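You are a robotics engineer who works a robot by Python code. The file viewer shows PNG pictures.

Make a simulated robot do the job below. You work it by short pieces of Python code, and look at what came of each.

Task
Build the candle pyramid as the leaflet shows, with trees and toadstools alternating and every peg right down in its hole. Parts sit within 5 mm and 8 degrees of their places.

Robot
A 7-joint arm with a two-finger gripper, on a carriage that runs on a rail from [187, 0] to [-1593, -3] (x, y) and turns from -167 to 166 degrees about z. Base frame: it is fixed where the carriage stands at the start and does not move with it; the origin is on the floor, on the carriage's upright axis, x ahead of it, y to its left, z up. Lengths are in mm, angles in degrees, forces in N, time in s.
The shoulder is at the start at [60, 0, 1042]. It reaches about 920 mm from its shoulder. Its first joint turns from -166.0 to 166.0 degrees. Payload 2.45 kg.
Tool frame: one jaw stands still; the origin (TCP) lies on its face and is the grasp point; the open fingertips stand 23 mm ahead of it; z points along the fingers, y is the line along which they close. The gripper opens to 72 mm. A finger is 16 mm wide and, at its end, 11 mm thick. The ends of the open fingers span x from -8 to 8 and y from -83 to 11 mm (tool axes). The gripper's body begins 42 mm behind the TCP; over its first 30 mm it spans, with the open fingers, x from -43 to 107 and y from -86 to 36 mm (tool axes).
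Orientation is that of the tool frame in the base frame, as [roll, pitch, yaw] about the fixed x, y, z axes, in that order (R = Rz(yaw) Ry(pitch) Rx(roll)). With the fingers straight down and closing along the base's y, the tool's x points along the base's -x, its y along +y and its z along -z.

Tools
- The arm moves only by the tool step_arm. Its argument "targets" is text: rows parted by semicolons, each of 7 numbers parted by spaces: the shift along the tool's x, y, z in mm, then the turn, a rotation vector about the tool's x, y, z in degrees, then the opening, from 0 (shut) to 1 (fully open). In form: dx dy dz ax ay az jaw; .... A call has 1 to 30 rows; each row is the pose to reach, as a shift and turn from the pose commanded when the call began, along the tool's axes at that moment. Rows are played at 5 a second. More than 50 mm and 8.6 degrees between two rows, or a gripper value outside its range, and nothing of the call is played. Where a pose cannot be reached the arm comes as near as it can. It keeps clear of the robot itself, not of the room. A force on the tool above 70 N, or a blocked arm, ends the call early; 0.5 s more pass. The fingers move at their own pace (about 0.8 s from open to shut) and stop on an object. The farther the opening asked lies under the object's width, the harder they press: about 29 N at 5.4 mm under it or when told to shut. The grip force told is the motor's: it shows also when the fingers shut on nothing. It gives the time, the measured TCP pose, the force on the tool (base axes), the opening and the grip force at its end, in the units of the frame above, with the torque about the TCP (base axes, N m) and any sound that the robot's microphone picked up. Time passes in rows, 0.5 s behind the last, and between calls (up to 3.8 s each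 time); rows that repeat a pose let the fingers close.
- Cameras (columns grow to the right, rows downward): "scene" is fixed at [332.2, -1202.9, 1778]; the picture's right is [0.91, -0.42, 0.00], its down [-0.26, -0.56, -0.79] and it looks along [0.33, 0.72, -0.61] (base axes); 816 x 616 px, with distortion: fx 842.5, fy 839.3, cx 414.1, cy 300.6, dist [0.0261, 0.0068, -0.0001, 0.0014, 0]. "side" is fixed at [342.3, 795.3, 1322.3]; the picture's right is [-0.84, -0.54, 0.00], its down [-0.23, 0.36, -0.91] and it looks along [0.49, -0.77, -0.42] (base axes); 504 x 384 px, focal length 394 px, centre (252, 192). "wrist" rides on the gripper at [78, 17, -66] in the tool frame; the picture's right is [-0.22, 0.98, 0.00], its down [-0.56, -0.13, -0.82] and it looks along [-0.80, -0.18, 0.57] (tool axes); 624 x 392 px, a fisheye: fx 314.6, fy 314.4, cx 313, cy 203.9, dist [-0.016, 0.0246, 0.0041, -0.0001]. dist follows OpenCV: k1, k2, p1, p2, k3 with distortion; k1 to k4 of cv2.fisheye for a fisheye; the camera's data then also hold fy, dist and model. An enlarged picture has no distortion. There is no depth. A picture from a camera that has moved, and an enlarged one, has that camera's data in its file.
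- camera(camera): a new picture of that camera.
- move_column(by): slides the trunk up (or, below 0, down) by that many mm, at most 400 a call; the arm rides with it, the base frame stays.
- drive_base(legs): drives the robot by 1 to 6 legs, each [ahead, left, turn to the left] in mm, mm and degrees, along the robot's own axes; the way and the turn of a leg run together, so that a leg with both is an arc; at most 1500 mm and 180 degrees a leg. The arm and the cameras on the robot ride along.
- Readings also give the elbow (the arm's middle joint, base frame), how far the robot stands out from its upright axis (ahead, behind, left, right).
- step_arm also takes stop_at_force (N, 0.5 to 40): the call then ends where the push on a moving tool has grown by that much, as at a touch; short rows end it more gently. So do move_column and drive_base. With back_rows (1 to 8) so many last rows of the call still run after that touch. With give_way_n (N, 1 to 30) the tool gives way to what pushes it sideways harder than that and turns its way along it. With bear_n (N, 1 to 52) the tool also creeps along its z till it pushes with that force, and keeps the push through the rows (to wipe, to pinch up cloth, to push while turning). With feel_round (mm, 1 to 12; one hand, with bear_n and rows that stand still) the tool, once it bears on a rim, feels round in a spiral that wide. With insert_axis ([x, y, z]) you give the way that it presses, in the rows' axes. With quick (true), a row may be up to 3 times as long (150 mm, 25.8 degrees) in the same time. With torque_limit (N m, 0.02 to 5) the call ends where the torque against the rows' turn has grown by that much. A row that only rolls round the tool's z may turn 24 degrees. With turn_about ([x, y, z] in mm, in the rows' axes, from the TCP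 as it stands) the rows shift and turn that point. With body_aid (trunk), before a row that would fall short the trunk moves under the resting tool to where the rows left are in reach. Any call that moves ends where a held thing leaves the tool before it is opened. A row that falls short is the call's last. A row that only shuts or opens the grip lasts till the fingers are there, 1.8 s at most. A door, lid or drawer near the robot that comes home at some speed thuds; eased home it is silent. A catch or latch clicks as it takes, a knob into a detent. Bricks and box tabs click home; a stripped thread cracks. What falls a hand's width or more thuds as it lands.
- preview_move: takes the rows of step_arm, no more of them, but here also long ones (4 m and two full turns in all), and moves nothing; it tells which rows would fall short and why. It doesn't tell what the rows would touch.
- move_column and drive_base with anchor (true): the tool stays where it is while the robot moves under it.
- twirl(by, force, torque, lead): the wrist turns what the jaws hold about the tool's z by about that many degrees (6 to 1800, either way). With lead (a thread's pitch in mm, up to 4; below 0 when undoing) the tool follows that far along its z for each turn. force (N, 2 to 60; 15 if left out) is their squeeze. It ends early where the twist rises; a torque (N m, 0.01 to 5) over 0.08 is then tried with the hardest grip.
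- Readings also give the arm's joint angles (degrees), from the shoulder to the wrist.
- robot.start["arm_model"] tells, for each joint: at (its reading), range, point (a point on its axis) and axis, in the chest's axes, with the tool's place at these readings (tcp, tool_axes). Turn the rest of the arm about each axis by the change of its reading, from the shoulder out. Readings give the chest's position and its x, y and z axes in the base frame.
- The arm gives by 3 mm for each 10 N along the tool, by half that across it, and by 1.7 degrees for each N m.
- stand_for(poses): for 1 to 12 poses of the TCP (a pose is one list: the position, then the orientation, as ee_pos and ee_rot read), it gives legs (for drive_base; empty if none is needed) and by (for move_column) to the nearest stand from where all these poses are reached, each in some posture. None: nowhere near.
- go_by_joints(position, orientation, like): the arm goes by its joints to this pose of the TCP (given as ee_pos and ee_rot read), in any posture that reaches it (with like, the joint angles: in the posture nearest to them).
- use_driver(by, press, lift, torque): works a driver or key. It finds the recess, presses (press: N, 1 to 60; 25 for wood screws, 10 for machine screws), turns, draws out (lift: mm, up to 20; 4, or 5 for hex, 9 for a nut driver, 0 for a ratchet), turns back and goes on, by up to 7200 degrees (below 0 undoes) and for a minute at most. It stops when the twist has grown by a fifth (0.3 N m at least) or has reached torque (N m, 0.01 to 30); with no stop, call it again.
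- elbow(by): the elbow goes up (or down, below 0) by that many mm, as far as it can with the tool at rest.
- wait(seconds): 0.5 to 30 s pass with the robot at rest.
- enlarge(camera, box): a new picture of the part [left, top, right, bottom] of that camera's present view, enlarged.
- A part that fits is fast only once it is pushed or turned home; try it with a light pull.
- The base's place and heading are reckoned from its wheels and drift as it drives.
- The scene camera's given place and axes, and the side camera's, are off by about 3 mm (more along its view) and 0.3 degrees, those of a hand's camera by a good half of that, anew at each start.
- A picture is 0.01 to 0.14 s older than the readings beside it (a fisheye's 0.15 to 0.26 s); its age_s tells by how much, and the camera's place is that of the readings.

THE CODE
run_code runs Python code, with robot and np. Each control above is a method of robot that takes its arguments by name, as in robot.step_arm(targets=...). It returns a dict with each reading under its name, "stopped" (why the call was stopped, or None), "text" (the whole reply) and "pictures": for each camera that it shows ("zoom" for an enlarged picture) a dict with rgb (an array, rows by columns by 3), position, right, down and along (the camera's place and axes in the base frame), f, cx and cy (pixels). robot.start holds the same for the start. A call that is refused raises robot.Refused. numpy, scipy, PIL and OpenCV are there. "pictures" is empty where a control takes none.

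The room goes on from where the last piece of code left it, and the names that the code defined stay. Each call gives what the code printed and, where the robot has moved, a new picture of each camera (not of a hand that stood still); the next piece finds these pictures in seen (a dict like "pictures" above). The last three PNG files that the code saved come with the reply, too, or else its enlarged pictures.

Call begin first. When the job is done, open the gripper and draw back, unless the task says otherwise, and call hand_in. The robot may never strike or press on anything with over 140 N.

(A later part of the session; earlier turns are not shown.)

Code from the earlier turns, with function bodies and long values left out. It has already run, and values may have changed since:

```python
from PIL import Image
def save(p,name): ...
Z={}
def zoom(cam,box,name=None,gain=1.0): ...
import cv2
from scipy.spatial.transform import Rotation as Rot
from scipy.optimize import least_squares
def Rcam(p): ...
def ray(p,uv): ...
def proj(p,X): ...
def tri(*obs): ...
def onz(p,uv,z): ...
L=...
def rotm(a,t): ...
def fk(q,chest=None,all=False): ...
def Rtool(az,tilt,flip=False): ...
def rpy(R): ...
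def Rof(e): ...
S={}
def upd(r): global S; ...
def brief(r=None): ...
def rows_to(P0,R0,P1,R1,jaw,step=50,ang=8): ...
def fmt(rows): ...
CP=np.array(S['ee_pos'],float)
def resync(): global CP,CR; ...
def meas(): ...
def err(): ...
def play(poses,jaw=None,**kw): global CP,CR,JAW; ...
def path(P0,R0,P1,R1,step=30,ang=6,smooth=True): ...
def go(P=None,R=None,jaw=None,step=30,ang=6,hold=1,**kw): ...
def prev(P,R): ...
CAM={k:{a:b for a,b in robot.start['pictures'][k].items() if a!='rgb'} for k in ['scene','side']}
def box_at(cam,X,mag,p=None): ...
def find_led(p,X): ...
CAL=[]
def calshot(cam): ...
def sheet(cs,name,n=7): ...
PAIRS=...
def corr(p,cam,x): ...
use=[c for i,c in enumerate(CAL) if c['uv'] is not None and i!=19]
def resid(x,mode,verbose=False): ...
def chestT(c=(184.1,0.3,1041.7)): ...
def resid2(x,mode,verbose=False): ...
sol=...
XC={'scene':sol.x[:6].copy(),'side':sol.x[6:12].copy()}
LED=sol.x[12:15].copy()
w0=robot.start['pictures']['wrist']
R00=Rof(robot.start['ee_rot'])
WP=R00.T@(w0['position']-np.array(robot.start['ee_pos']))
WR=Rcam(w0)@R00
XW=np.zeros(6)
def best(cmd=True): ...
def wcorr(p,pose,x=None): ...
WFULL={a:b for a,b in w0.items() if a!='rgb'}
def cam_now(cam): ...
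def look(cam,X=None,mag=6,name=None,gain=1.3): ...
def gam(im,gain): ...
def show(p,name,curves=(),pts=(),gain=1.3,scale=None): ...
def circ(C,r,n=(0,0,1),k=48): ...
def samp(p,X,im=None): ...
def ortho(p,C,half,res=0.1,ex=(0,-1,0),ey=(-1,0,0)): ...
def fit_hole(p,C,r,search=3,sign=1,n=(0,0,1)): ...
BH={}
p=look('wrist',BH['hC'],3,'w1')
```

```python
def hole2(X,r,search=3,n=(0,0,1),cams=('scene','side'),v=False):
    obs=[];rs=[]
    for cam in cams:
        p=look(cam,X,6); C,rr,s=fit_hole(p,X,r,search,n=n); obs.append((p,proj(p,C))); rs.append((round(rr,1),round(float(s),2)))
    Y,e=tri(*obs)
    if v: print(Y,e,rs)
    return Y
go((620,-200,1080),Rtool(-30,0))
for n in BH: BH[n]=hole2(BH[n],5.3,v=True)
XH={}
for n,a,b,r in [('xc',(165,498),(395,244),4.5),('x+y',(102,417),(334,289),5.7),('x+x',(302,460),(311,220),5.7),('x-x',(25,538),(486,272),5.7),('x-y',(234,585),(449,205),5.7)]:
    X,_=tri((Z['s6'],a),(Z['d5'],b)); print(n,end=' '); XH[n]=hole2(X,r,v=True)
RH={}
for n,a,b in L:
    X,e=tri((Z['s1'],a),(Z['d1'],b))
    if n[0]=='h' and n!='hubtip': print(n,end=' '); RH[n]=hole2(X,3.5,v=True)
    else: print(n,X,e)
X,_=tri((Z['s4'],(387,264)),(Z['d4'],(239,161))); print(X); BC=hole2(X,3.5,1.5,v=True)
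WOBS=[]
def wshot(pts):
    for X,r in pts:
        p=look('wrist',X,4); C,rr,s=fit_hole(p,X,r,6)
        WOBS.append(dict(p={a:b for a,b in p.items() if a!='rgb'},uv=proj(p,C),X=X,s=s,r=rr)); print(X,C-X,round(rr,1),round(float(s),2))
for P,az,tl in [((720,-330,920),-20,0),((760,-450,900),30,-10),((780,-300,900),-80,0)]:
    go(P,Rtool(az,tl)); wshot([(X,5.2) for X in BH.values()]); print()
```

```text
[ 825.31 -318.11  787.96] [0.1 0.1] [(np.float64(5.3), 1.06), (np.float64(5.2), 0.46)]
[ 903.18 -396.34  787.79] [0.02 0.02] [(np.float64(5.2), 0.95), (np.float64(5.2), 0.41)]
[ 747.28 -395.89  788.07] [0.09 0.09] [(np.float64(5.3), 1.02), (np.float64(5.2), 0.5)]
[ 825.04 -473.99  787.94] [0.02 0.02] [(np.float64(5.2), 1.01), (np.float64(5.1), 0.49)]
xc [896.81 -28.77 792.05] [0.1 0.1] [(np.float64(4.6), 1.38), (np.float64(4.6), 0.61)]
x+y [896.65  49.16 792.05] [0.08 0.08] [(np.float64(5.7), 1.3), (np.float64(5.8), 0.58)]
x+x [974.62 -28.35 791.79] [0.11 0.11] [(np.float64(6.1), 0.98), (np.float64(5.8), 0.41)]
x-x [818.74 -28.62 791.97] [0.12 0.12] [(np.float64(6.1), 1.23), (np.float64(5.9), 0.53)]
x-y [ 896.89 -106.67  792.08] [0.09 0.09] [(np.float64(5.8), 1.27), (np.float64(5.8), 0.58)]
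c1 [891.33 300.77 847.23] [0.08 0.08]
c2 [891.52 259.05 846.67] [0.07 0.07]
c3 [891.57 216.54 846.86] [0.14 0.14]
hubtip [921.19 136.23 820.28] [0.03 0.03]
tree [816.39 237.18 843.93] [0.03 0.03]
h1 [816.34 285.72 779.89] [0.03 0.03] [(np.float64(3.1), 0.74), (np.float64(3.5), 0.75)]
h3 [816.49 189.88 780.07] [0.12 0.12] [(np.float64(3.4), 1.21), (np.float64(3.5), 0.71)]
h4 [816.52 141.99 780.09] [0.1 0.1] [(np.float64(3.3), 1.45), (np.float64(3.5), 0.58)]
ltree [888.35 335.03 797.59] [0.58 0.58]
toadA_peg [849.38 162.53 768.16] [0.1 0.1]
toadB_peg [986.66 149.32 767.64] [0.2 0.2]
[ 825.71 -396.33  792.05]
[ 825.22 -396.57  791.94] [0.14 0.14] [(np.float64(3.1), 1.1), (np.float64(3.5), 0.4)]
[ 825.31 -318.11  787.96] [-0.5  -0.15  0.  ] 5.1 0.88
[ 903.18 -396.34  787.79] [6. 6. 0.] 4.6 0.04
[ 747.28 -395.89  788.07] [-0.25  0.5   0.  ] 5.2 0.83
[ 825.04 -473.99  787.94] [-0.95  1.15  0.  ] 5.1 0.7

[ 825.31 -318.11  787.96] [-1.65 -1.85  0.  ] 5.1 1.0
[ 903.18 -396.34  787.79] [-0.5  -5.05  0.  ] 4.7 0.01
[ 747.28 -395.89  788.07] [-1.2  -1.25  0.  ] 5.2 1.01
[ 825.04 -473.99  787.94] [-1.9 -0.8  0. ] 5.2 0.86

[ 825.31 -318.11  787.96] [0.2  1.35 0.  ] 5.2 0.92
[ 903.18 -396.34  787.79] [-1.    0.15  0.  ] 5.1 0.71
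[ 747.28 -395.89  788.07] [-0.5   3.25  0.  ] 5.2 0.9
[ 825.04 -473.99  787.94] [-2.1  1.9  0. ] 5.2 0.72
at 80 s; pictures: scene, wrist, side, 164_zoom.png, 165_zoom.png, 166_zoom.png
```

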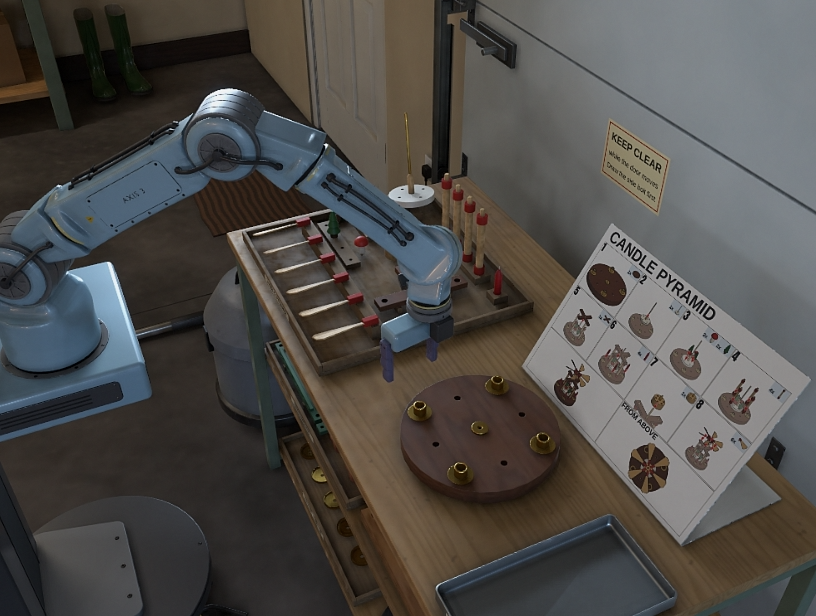

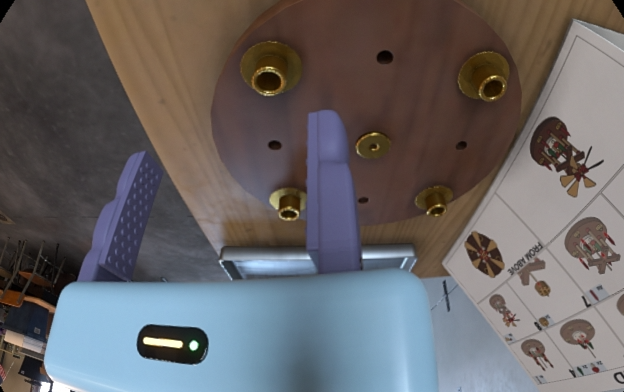

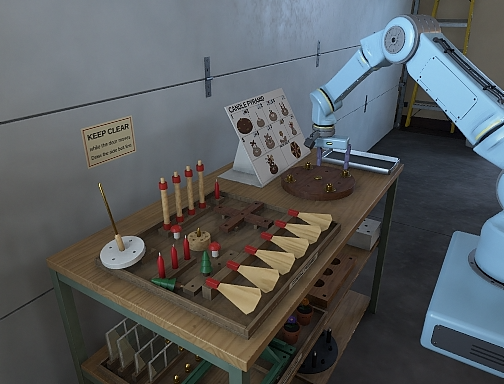

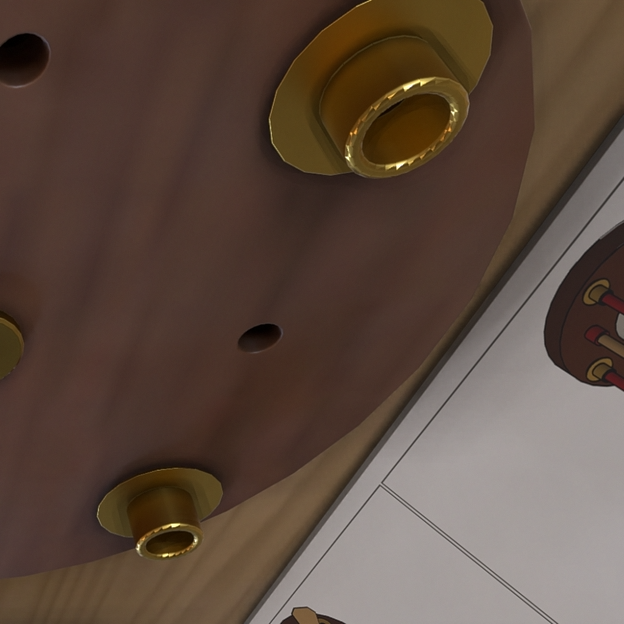

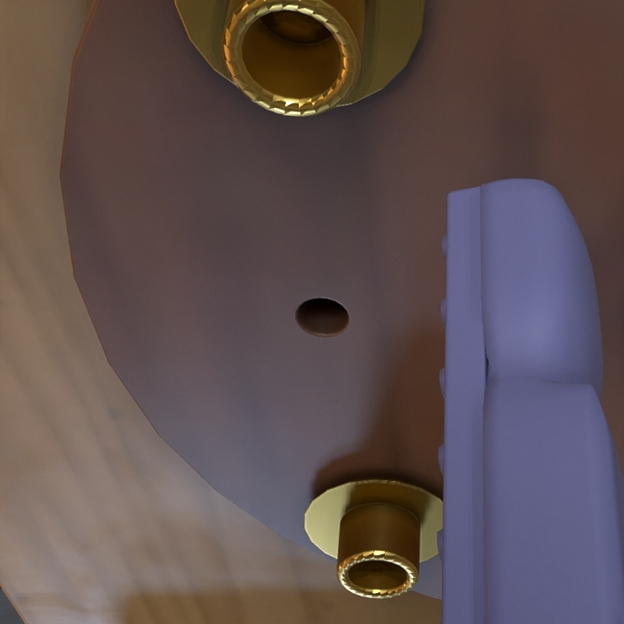

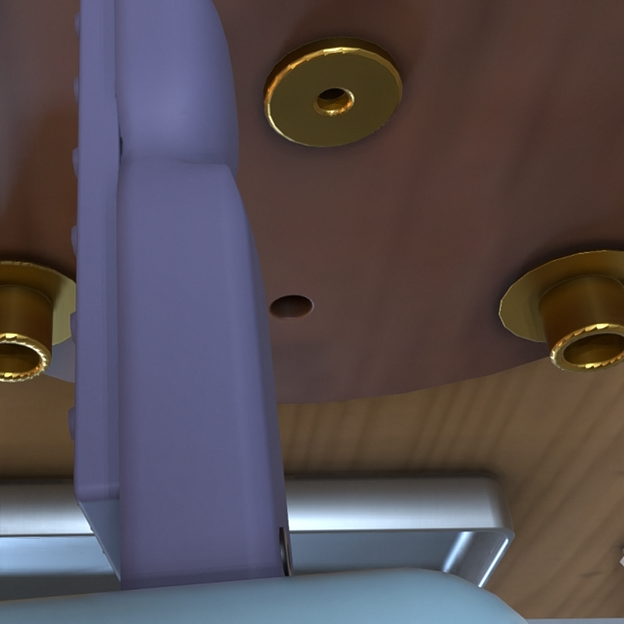

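```python
go((780,-300,870),Rtool(-80,0)); wshot([(BH[k],5.2) for k in ['hA','hC','hD']])
go((780,-200,920),Rtool(0,0))
for P,az,tl in [((830,-30,880),10,0),((880,-90,870),50,-10),((860,40,890),-50,0)]:
    go(P,Rtool(az,tl)); wshot([(XH[k],5.8 if k!='xc' else 4.6) for k in XH]); print()
W=[w for w in WOBS if w['s']>0.55]
def wres(x,v=False):
    out=[]
    for w in W:
        p=wcorr(w['p'],w['p']['pose'],x); e=(w['uv']-proj(p,w['X']))*np.linalg.norm(w['X']-p['position'])/np.hypot(p['f'],np.hypot(*(w['uv']-[p['cx'],p['cy']]))); out+=list(e/0.4)
        if v: print(w['X'],e)
    return np.r_[out,x[:3]/2,x[3:]/0.25]
s2=least_squares(wres,np.zeros(6),loss='soft_l1'); print(s2.x); wres(s2.x,True); XW=s2.x.copy()
Image.fromarray(look('wrist')['rgb']).save('a.png')
```

```text
[ 825.31 -318.11  787.96] [-0.9  1.6  0. ] 5.2 0.88
[ 747.28 -395.89  788.07] [-0.55  1.85  0.  ] 5.5 0.93
[ 825.04 -473.99  787.94] [-0.95  2.45  0.  ] 5.3 0.64
[896.81 -28.77 792.05] [-3.75  4.8   0.  ] 5.2 0.02
[896.65  49.16 792.05] [-1.9 -0.7  0. ] 5.7 0.89
[974.62 -28.35 791.79] [-3.3 -2.1  0. ] 5.2 0.01
[818.74 -28.62 791.97] [-0.95  0.15  0.  ] 6.0 0.4
[ 896.89 -106.67  792.08] [-1.95  1.45  0.  ] 5.7 0.77

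[896.81 -28.77 792.05] [-0.05 -1.65  0.  ] 4.6 1.11
[896.65  49.16 792.05] [ 0.1  -2.15  0.  ] 5.7 1.28
[974.62 -28.35 791.79] [-0.95 -2.65  0.  ] 5.5 0.53
[818.74 -28.62 791.97] [ 0.75 -1.95  0.  ] 5.9 0.58
[ 896.89 -106.67  792.08] [-0.15 -1.1   0.  ] 5.8 0.76

[896.81 -28.77 792.05] [-6.   -4.45  0.  ] 4.0 0.06
[896.65  49.16 792.05] [-0.7  1.8  0. ] 5.8 0.6
[974.62 -28.35 791.79] [-1.55  2.5   0.  ] 5.7 0.62
[818.74 -28.62 791.97] [0.   2.65 0.  ] 5.9 0.53
[ 896.89 -106.67  792.08] [-0.8  3.5  0. ] 5.8 0.71

[-0.5   0.78 -1.87  0.2   0.1  -0.04]
[ 825.31 -318.11  787.96] [0.13 0.76]
[ 747.28 -395.89  788.07] [0.27 0.87]
[ 825.04 -473.99  787.94] [0.33 0.67]
[ 825.31 -318.11  787.96] [ 0.08 -0.55]
[ 747.28 -395.89  788.07] [ 0.06 -0.61]
[ 825.04 -473.99  787.94] [-0.26 -0.36]
[ 825.31 -318.11  787.96] [ 0.9  -0.39]
[ 903.18 -396.34  787.79] [-0.3   0.84]
[ 747.28 -395.89  788.07] [-0.75 -0.94]
[ 825.04 -473.99  787.94] [-1.45  0.19]
[ 825.31 -318.11  787.96] [-0.   -0.35]
[ 747.28 -395.89  788.07] [-0.49  0.33]
[ 825.04 -473.99  787.94] [-0.09  0.08]
[896.65  49.16 792.05] [ 0.51 -0.34]
[ 896.89 -106.67  792.08] [0.86 0.09]
[896.81 -28.77 792.05] [-0.49  0.41]
[896.65  49.16 792.05] [-0.55  0.28]
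[818.74 -28.62 791.97] [-0.95  0.28]
[ 896.89 -106.67  792.08] [-0.56  0.49]
[896.65  49.16 792.05] [ 1.05 -0.91]
[974.62 -28.35 791.79] [ 1.03 -0.77]
[ 896.89 -106.67  792.08] [ 0.84 -0.51]
at 93 s; pictures: scene, wrist, side, a.png
```

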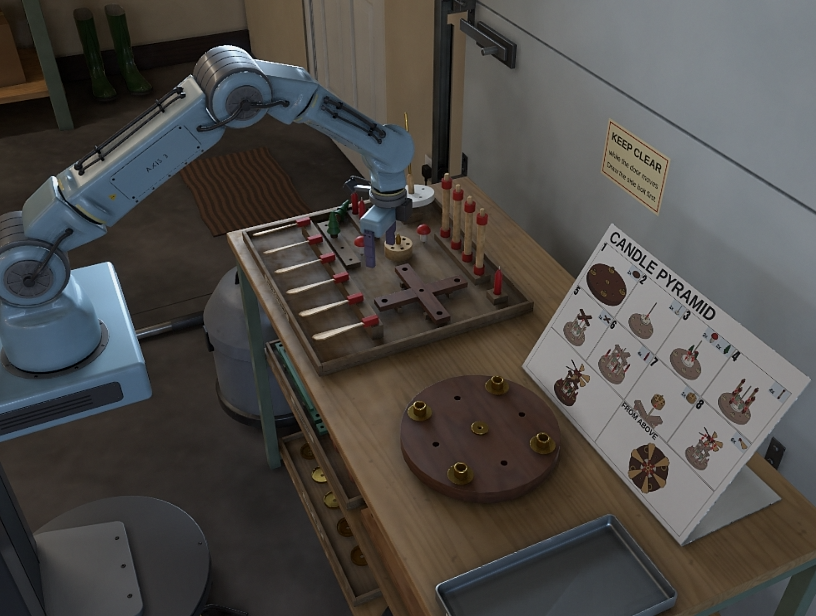

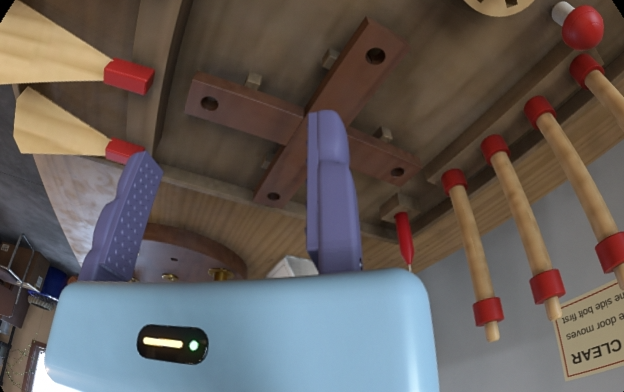

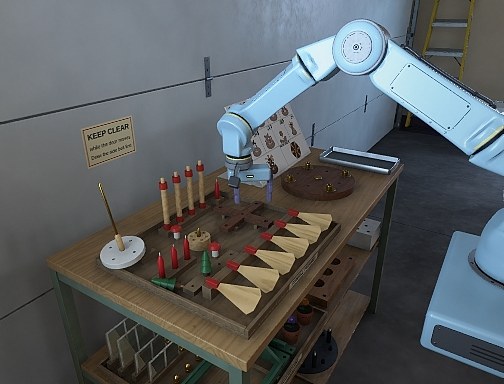

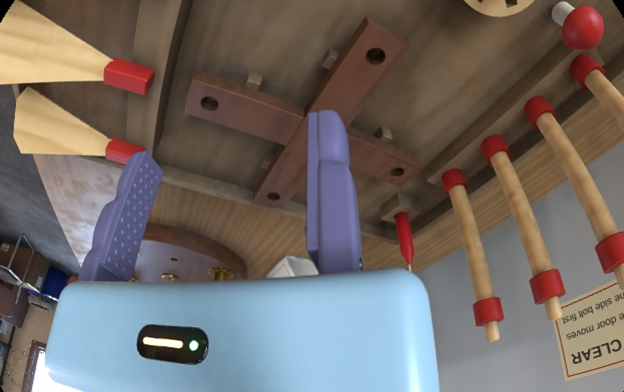

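```python
allpts=[*BH.values(),*XH.values(),*RH.values()]+[tri((Z['s1'],a),(Z['d1'],b))[0] for n,a,b in L if n in ('c1','c2','c3','hubtip','tree')]
fixobs=[(proj(cam_now('scene'),X),proj(cam_now('side'),X)) for X in allpts]
pidx=[int(np.argmin([np.linalg.norm(w['X']-X) for X in allpts])) for w in W]
poses=[];widx=[]
for w in W:
    k=[i for i,p in enumerate(poses) if np.allclose(p[0],w['p']['pose'][0])]
    if not k: poses.append(w['p']['pose']); k=[len(poses)-1]
    widx.append(k[0])
for c in use:
    T=fk(c['q'],chestT(c['chest'])); c['best']=((T[:3,3]+c['m'][0]+c['CP'])/3,Rot.from_matrix([T[:3,:3],c['m'][1]]).mean().as_matrix())
def jres(x,v=False):
    xs={'scene':x[:6],'side':x[6:12]}; led=x[12:15]; xw=x[15:21]; dp=x[21:21+6*len(poses)].reshape(-1,6); out=[]
    cs={k:corr(CAM[k],k,xs[k]) for k in xs}; pts=[]
    for a,b in fixobs:
        X,e=tri((cs['scene'],a),(cs['side'],b)); pts.append(X); out.append(e[0]/0.08)
    e1=[]
    for c in use:
        P,R=c['best']; p=corr(c['p'],c['cam'],xs[c['cam']]); X=P+R@led
        e1+=list((c['uv']-proj(p,X))*np.linalg.norm(X-p['position'])/p['f'])
    e2=[]
    for w,i,j in zip(W,pidx,widx):
        P,R=poses[j]; p=wcorr(w['p'],(P+dp[j,:3],Rot.from_rotvec(np.radians(dp[j,3:])).as_matrix()@R),xw)
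        e2+=list((w['uv']-proj(p,pts[i]))*np.linalg.norm(pts[i]-p['position'])/np.hypot(p['f'],np.hypot(*(w['uv']-[p['cx'],p['cy']]))))
    if v: print('led rms',np.std(e1),'wrist rms',np.std(e2)); print(dp); print(np.array(pts)-np.array(allpts)); print(np.array(e2).reshape(-1,2).T)
    return np.r_[out,np.array(e1)/0.35,np.array(e2)/0.2,x[:3]/4,x[3:6]/0.3,x[6:9]/4,x[9:12]/0.3,xw[:3]/2,xw[3:]/0.25,(dp/[.4,.4,.4,.06,.06,.06]).ravel()]
s3=least_squares(jres,np.r_[XC['scene'],XC['side'],LED,XW,np.zeros(6*len(poses))],loss='soft_l1',max_nfev=30); print(s3.x[:21]); jres(s3.x,True);
```

```text
[ -1.1    1.86   1.51  -0.16  -0.06  -0.23  -4.13   4.05   2.01   0.01  -0.06  -0.02  22.5  -18.64 -58.87  -0.79   0.3   -2.01   0.08   0.07  -0.06]
led rms 0.2625743353028295 wrist rms 0.13286325932903653
[[-0.78  0.35 -0.13  0.    0.02  0.  ]
 [ 0.31  0.13  0.1   0.01 -0.01 -0.  ]
 [-0.13 -0.52 -0.32  0.    0.06  0.57]
 [ 0.49 -0.07 -0.31  0.01 -0.02 -0.  ]
 [-0.18 -0.34  0.37  0.   -0.   -0.03]
 [-0.67  0.19  0.04  0.    0.02 -0.01]
 [-0.25 -0.44  0.29 -0.02 -0.   -0.02]]
[[0.27 0.08 0.29]
 [0.32 0.07 0.36]
 [0.23 0.01 0.23]
 [0.28 0.01 0.3 ]
 [0.31 0.24 0.32]
 [0.31 0.28 0.3 ]
 [0.36 0.27 0.39]
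 [0.27 0.22 0.24]
 [0.31 0.2  0.33]
 [0.29 0.38 0.17]
 [0.29 0.33 0.19]
 [0.29 0.3  0.2 ]
 [0.26 0.43 0.29]
 [0.26 0.41 0.3 ]
 [0.25 0.38 0.31]
 [0.3  0.34 0.33]
 [0.22 0.37 0.23]]
[[-0.04 -0.02  0.06  0.01  0.03 -0.06  0.38  0.09 -0.07 -0.28  0.01 -0.16  0.04 -0.08  0.2   0.06  0.05 -0.26 -0.03  0.04 -0.03  0.07]
 [ 0.09  0.12 -0.11 -0.06  0.01 -0.01 -0.08  0.32 -0.33  0.08 -0.1   0.26 -0.03 -0.11  0.07  0.02  0.03 -0.04  0.01  0.   -0.09  0.01]]
at 93 s; pictures: none, as the robot has not moved
```

```python
old={k:cam_now(k) for k in ['scene','side']}
XC={'scene':s3.x[:6].copy(),'side':s3.x[6:12].copy()}; LED=s3.x[12:15].copy(); XW=s3.x[15:21].copy()
for D_ in (BH,XH,RH):
    for k in D_: D_[k]=tri(*[(cam_now(c),proj(old[c],D_[k])) for c in old])[0]
for k in ['s1','s2','s3','s4','s5','s6']: Z[k]=corr(Z[k],'scene',XC['scene'])
for k in ['d1','d2','d3','d4','d5','d6']: Z[k]=corr(Z[k],'side',XC['side'])
BC=np.mean(list(BH.values()),0); print(BC,BH,XH,RH)
def settle(t=0.5): return upd(robot.wait(seconds=t))
go((860,100,950),Rtool(0,0)); go((880,255,920),Rtool(10,5)); settle(); brief()
look('wrist',(1020,295,800),3,'w1'); look('wrist',(860,320,790),3,'w2')
```

```text
[ 825.48 -396.04  788.24] {'hA': array([ 825.58, -318.03,  788.25]), 'hB': array([ 903.5 , -396.28,  788.15]), 'hC': array([ 747.5 , -395.88,  788.3 ]), 'hD': array([ 825.32, -473.98,  788.24])} {'xc': array([897.12, -28.53, 792.37]), 'x+y': array([896.97,  49.45, 792.36]), 'x+x': array([974.98, -28.09, 792.18]), 'x-x': array([819.01, -28.4 , 792.21]), 'x-y': array([ 897.2 , -106.47,  792.4 ])} {'h1': array([816.63, 286.1 , 780.06]), 'h3': array([816.77, 190.21, 780.26]), 'h4': array([816.8 , 142.29, 780.29])}
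t 97.9 pos [878.7 254.4 920.8] rot [-180.     5.1 -170.2] F [ 0.5  0.6 -0.4] M [-0.02  0.02 -0.01] w 72.1 g 0.1 stop None
at 98 s; pictures: scene, wrist, side, w1.png, w2.png
```

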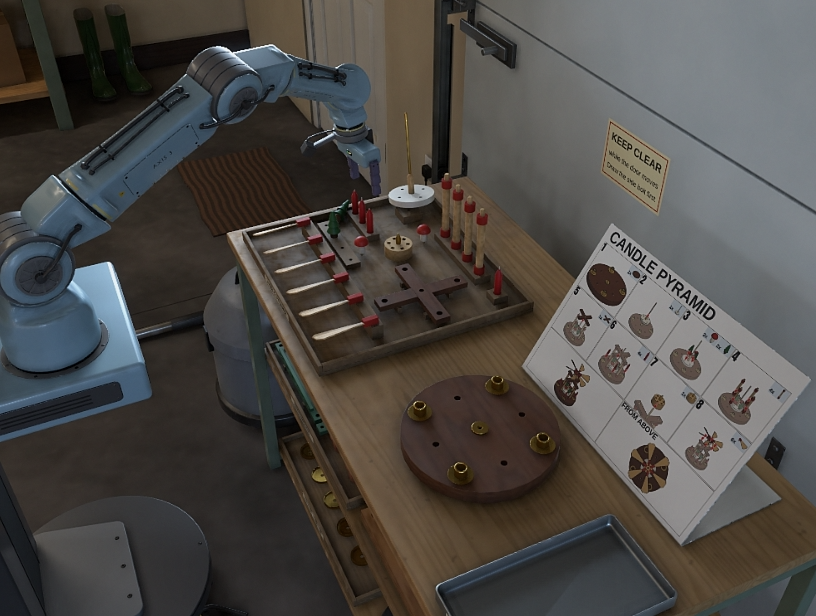

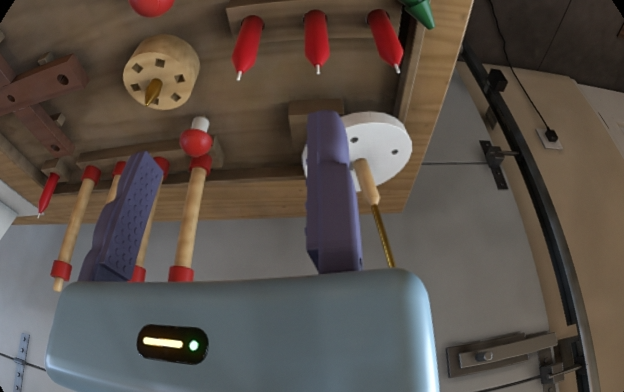

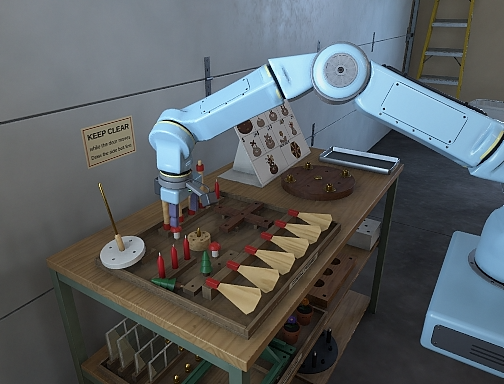

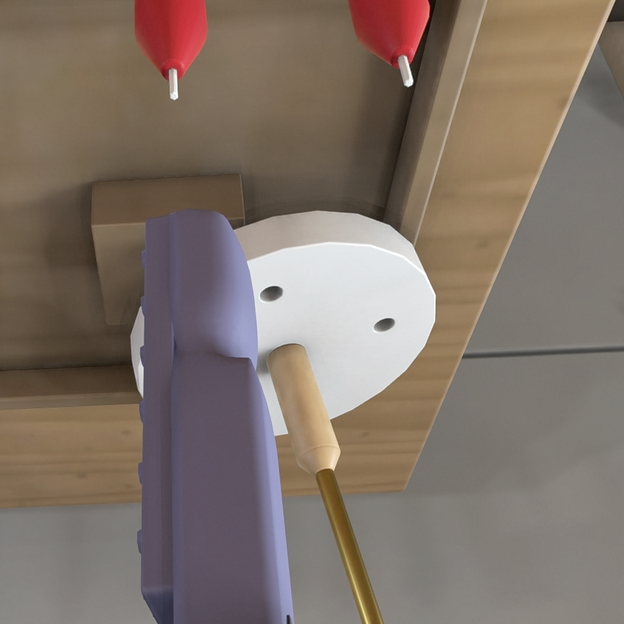

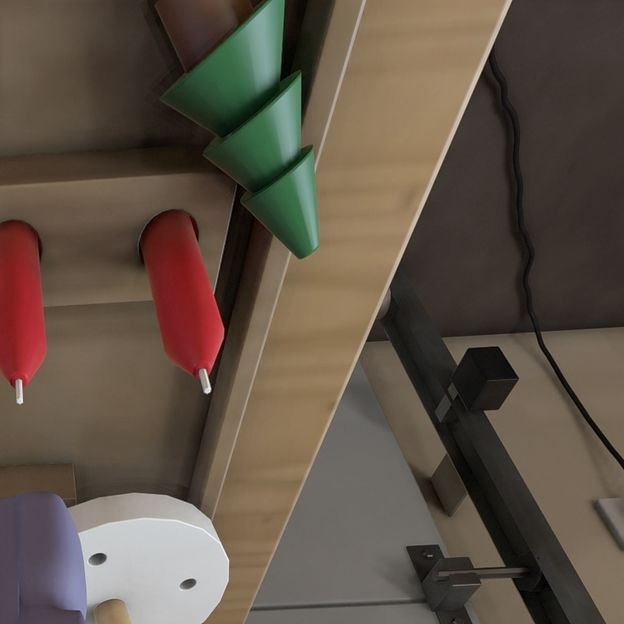

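```python
top,_=tri((Z['s5'],(301,56)),(Z['d3'],(141,30))); col,_=tri((Z['s5'],(320,322)),(Z['d3'],(205,218)))
ax=(top-col)/np.linalg.norm(top-col); print(top,col,ax)
DH=[]
for a,b in [((553,115),(192,308)),((677,113),(181,265)),((535,164),(268,282)),((662,163),(254,240))]:
    X,_=tri((Z['s1'],a),(Z['d3'],b)); DH.append(hole2(X,3.5,1.5,n=ax,v=True))
DC=np.mean(DH,0); n=np.cross(DH[0]-DH[3],DH[1]-DH[2]); n/=np.linalg.norm(n); print(DC,n,[np.linalg.norm(d-DC) for d in DH])
ax=(top-DC)/np.linalg.norm(top-DC); print(ax,np.linalg.norm(top-DC),np.linalg.norm(col-DC))
cur=[circ(DC,50,ax),circ(DC-12*ax,50,ax),circ(DC,7,ax),circ(DC+40*ax,7,ax),circ(DC+46*ax,3,ax),circ(DC+120*ax,3,ax),circ(top-2*ax,3,ax)]
p=look('scene',DC+ax*30,6); show(p,'a',cur); p=look('side',DC+ax*40,4); show(p,'b',cur,scale=2)
```

```text
[1025.25  323.85  988.19] [1025.29  302.39  850.41] [-0.    0.15  0.99]
[1018.1   327.66  799.6 ] [0.12 0.12] [(np.float64(3.4), 0.84), (np.float64(3.4), 0.58)]
[1058.74  302.54  803.72] [0.1 0.1] [(np.float64(3.3), 0.8), (np.float64(3.4), 0.56)]
[992.49 287.44 806.06] [0.07 0.07] [(np.float64(3.4), 0.79), (np.float64(3.4), 0.56)]
[1033.18  262.2   810.13] [0.07 0.07] [(np.float64(3.4), 0.6), (np.float64(3.4), 0.5)]
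[1025.63  294.96  804.88] [ 0.   -0.16 -0.99] [np.float64(33.966410098585065), np.float64(33.9863264439551), np.float64(33.99994071710296), np.float64(34.02112306634478)]
[-0.    0.16  0.99] 185.57980952714385 46.13675965518425
at 98 s; pictures: a.png, b.png
```

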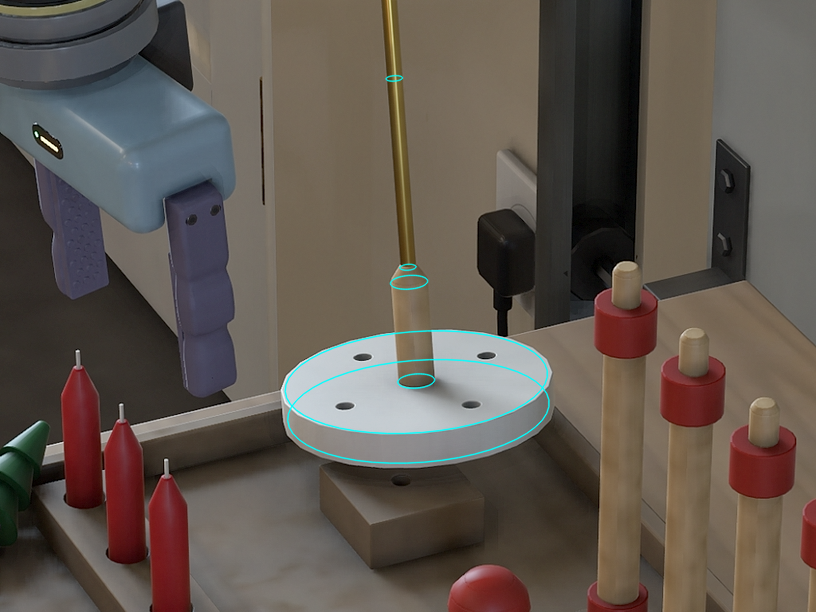

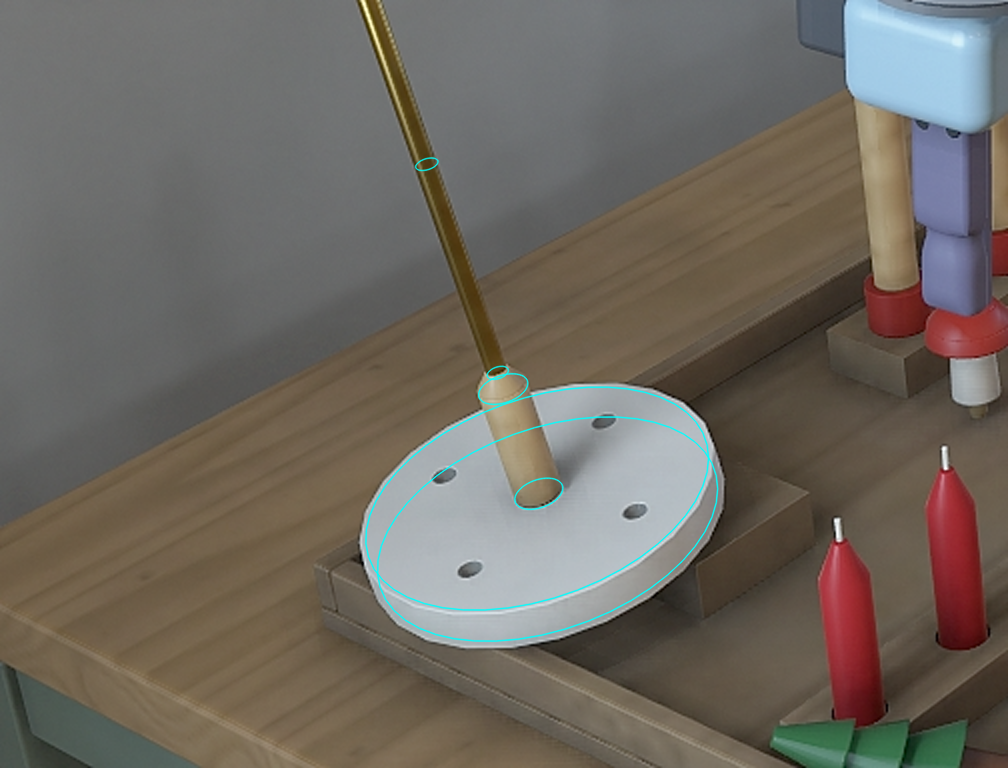

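```python
def boxc(lo,hi):
    x0,y0,z0=lo;x1,y1,z1=hi
    return [np.array(c,float) for c in ([(x0,y0,z0),(x1,y0,z0),(x1,y1,z0),(x0,y1,z0),(x0,y0,z0),(x0,y0,z1),(x1,y0,z1),(x1,y1,z1),(x0,y1,z1),(x0,y0,z1)],[(x1,y0,z0),(x1,y0,z1)],[(x1,y1,z0),(x1,y1,z1)],[(x0,y1,z0),(x0,y1,z1)])]
def gridview(p,C,ex,ey,half,res,name=None,step=10):
    im=np.ascontiguousarray(gam(ortho(p,C,half,res,ex,ey),1.3)); N=im.shape[0]; ov=im.copy()
    for t in range(-int(half//step)*step,int(half)+1,step):
        k=int(round((t+half)/res)); col=(255,255,0) if t==0 else ((0,255,255) if t%(5*step)==0 else (200,200,200))
        cv2.line(ov,(k,0),(k,N),col,1); cv2.line(ov,(0,k),(N,k),col,1)
    im=cv2.addWeighted(im,0.7,ov,0.3,0)
    for t in range(-int(half//step)*step,int(half)+1,step):
        k=int(round((t+half)/res))
        if (t//step)%2==0: cv2.putText(im,str(t),(k-8,10),0,0.35,(255,255,0),1); cv2.putText(im,str(t),(0,k+3),0,0.35,(255,255,0),1)
    if name: Image.fromarray(im).save(name+'.png')
    return im
go((800,200,1000),Rtool(0,0))
# hand square to the scene camera's line of sight: once along tool y, once along tool x
P=np.array([680,-250,1050.]); d=P-cam_now('scene')['position']; d/=np.linalg.norm(d)
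zt=np.array([0,0,-1.])+d[2]*d; zt/=np.linalg.norm(zt)
R1=np.stack([np.cross(d,zt),d,zt],1); R2=np.stack([-d,np.cross(zt,-d),zt],1)
print(prev(P,R1))
go(P,R1); settle(); Pb,Rb=best(); p=look('scene',Pb-90*Rb[:,2],2.6); gridview(p,Pb-100*Rb[:,2],-Rb[:,0],Rb[:,2],150,0.3,'a'); print(S['joint angles'])
go(P,R2); settle(); Pb,Rb=best(); p=look('scene',Pb-90*Rb[:,2],2.6); gridview(p,Pb-100*Rb[:,2],-Rb[:,1],Rb[:,2],150,0.3,'b'); print(S['joint angles'])
```

```text
every row is in reach
[14.9, 28.3, -3.9, 102.8, -59.8, 68.0, 8.4]
[21.8, 28.3, 5.5, 102.7, -64.9, 71.3, -79.3]
at 109 s; pictures: scene, wrist, side, a.png, b.png
```

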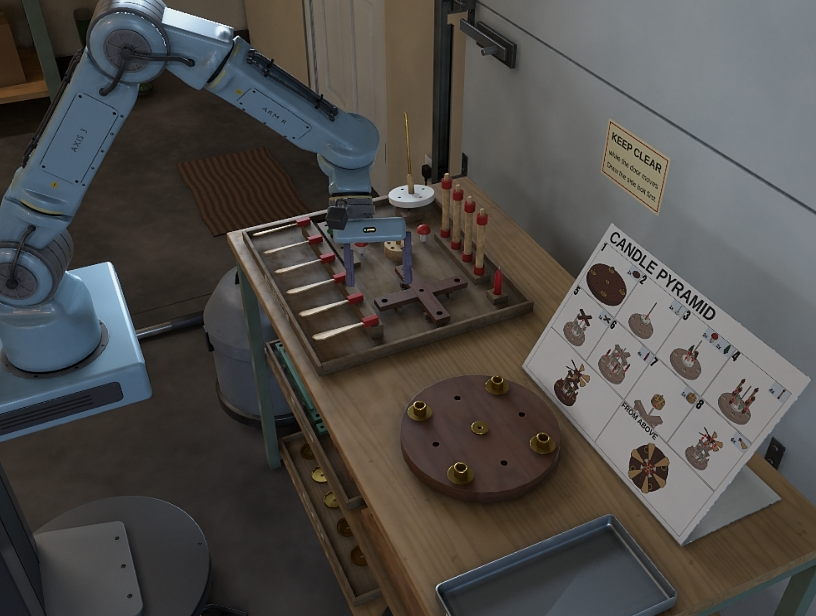

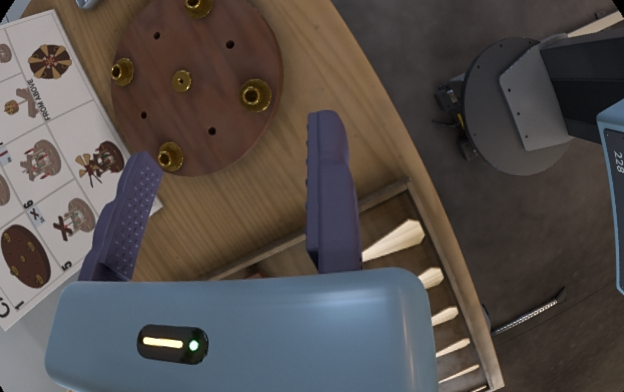

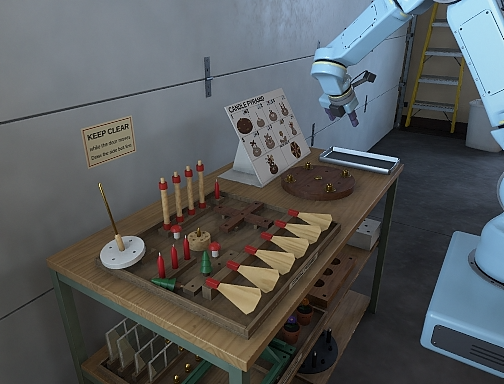

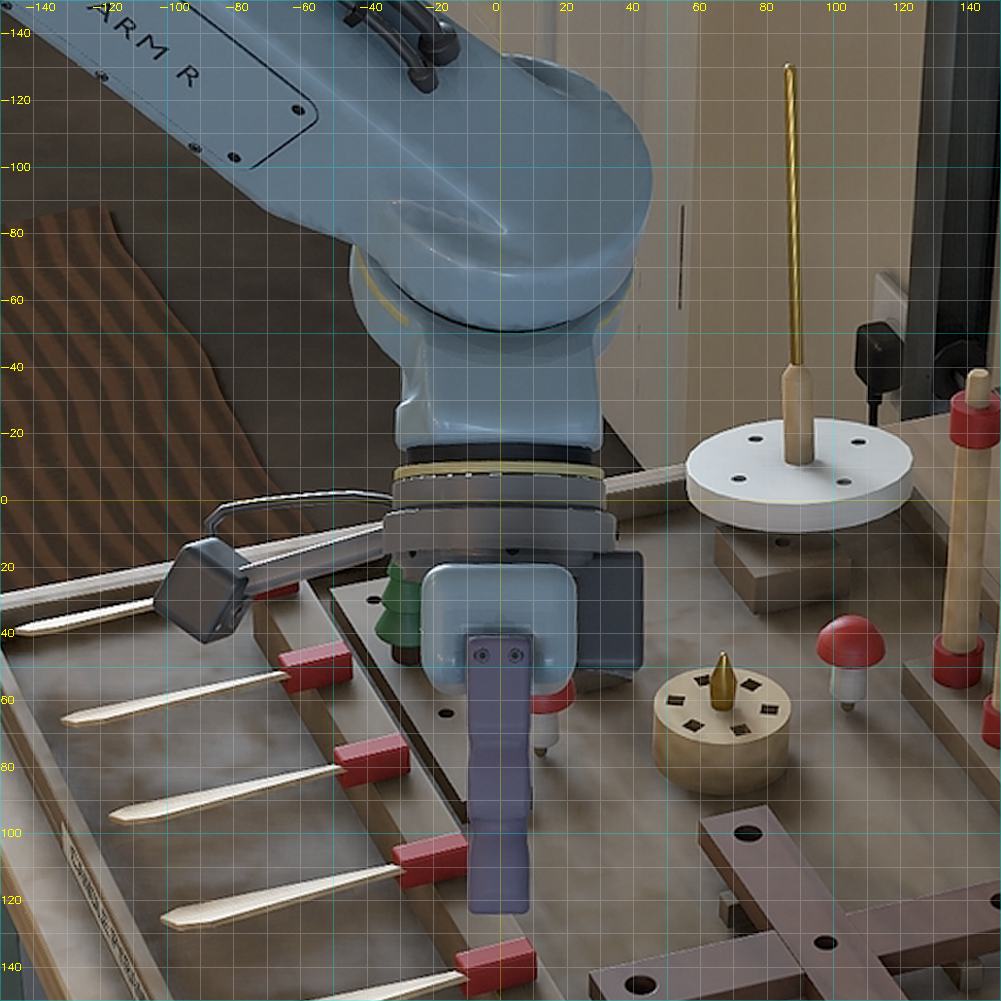

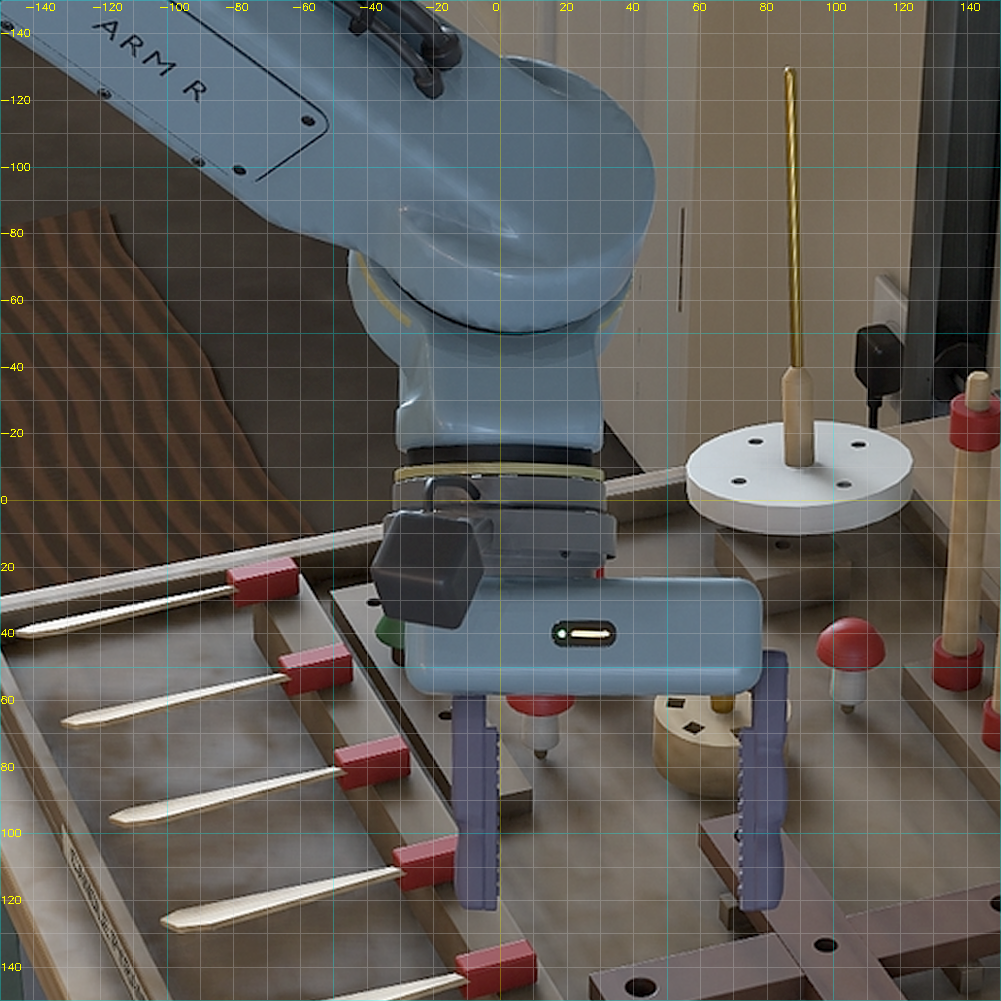

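```python
go((620,-200,1100),Rtool(-20,0)); settle()
def vview(cam,C,half,res,name=None,mag=6,step=5,p=None):
    p=p or look(cam,C,mag); d=np.array(C,float)-p['position']; d[2]=0; d/=np.linalg.norm(d); ex=np.array([d[1],-d[0],0])
    return gridview(p,C,ex,(0,0,-1),half,res,name,step)
PIL_=[tri((Z['s6'],a),(Z['d5'],b))[0] for a,b in [((262,52),(88,106)),((306,95),(139,83)),((351,140),(186,61)),((397,187),(231,40))]]
CAND=[tri((Z['s1'],a),(Z['d1'],b))[0] for n,a,b in L if n[0]=='c']+[tri((Z['s6'],(462,406)),(Z['d5'],(297,113)))[0]]
PTS={n:tri((Z['s1'],a),(Z['d1'],b))[0] for n,a,b in L}
print(np.array(PIL_),np.array(CAND),PTS)
vview('scene',[*PIL_[3][:2],855],90,0.18,'a',mag=5)
ims=[vview('scene',[*CAND[3][:2],810],45,0.18),vview('scene',[*PTS['tree'][:2],810],45,0.18),vview('scene',[*PTS['toadA_peg'][:2],790],45,0.18),vview('scene',[*PTS['hubtip'][:2],790],45,0.18)]
sheet(ims,'b',2)
```

```text
[[1031.46  137.11  933.57]
 [1031.86   87.25  933.22]
 [1032.06   37.62  933.13]
 [1031.46  -12.44  933.46]] [[ 891.59  301.2   847.52]
 [ 891.78  259.46  846.97]
 [ 891.82  216.92  847.17]
 [1031.78  -87.97  847.68]] {'c1': array([891.59, 301.2 , 847.52]), 'c2': array([891.78, 259.46, 846.97]), 'c3': array([891.82, 216.92, 847.17]), 'hubtip': array([921.49, 136.57, 820.61]), 'tree': array([816.6 , 237.54, 844.16]), 'h1': array([816.68, 286.34, 780.36]), 'h3': array([816.58, 190.31, 780.3 ]), 'h4': array([816.96, 141.95, 780.09]), 'ltree': array([888.66, 335.47, 797.84]), 'toadA_peg': array([849.7 , 162.85, 768.38]), 'toadB_peg': array([987.06, 149.68, 768.01])}
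at 113 s; pictures: scene, wrist, side, a.png, b.png
```

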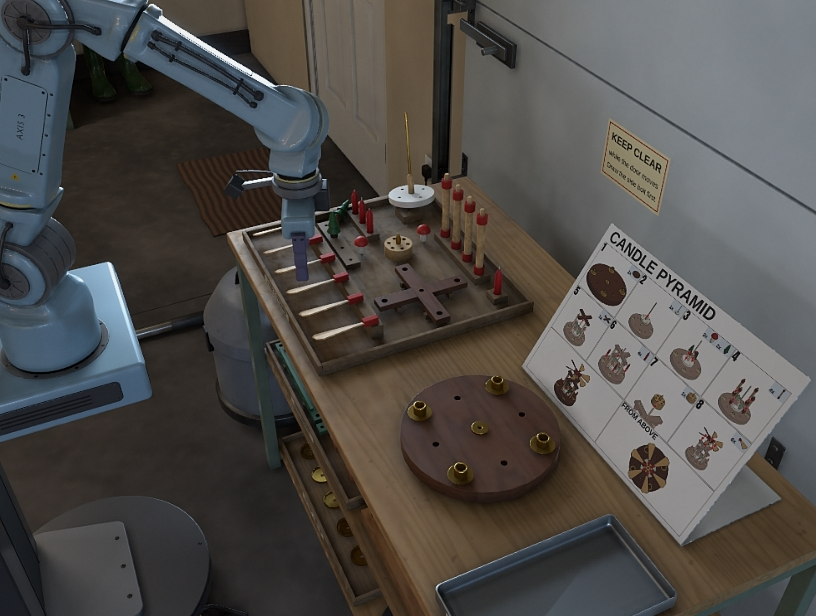

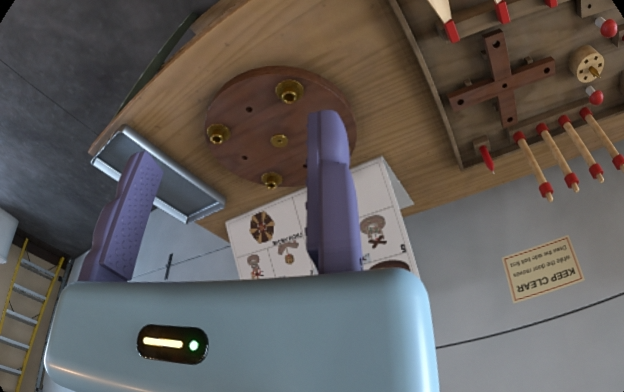

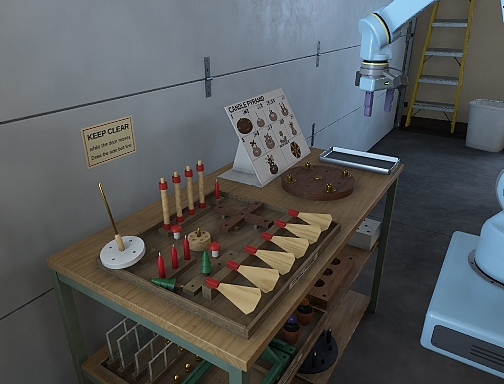

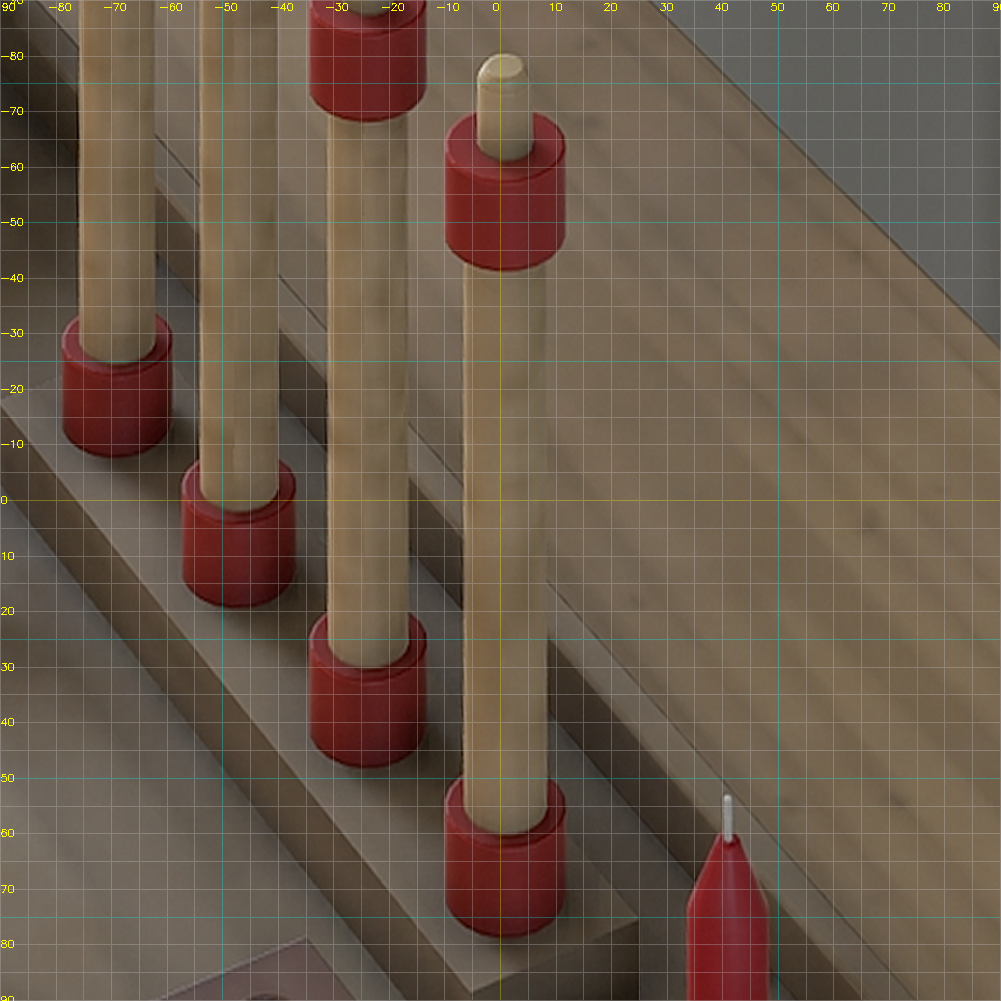

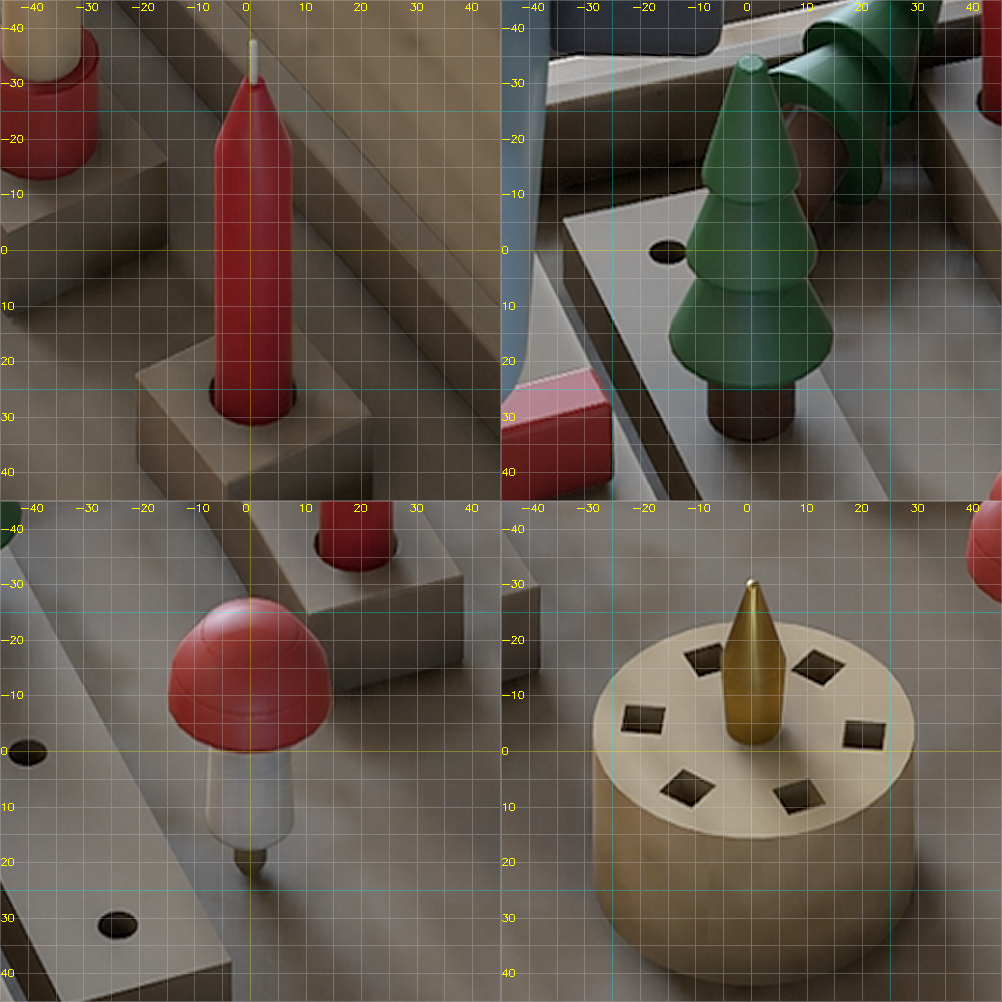

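```python
cs,cd=cam_now('scene'),cam_now('side')
LF=[tri((cs,a),(cd,b)) for a,b in [((612,224),(223,106)),((810,378),(281,88)),((683,545),(311,152)),((523,368),(263,187))]]
for l in LF: print(l)
LF=np.array([l[0] for l in LF])
CUP={n:tri((Z['s4'],a),(Z['d4'],b))[0] for n,a,b in [('cup1',(134,171),(305,205)),('cup2',(461,63),(84,155)),('cup3',(654,305),(185,84)),('cup4',(306,431),(394,127))]}; print(CUP)
look('scene',(740,-100,800),6,'b1'); look('side',(740,290,800),5,'b2'); show(Z['b2'],'b2',scale=2)
vview('scene',[*CUP['cup4'][:2],795],30,0.08,'c')
```

```text
(array([1131.16, -269.66, 1025.52]), array([3.48, 3.48]))
(array([1139.16, -687.72, 1024.61]), array([0.38, 0.38]))
(array([ 989.13, -697.28,  766.85]), array([0.81, 0.81]))
(array([ 978.31, -277.93,  763.1 ]), array([0.69, 0.69]))
{'cup1': array([ 753.79, -323.88,  806.52]), 'cup2': array([ 897.87, -323.9 ,  806.06]), 'cup3': array([ 897.83, -467.97,  806.54]), 'cup4': array([ 753.31, -467.49,  806.85])}
at 113 s; pictures: b1.png, b2.png, c.png
```

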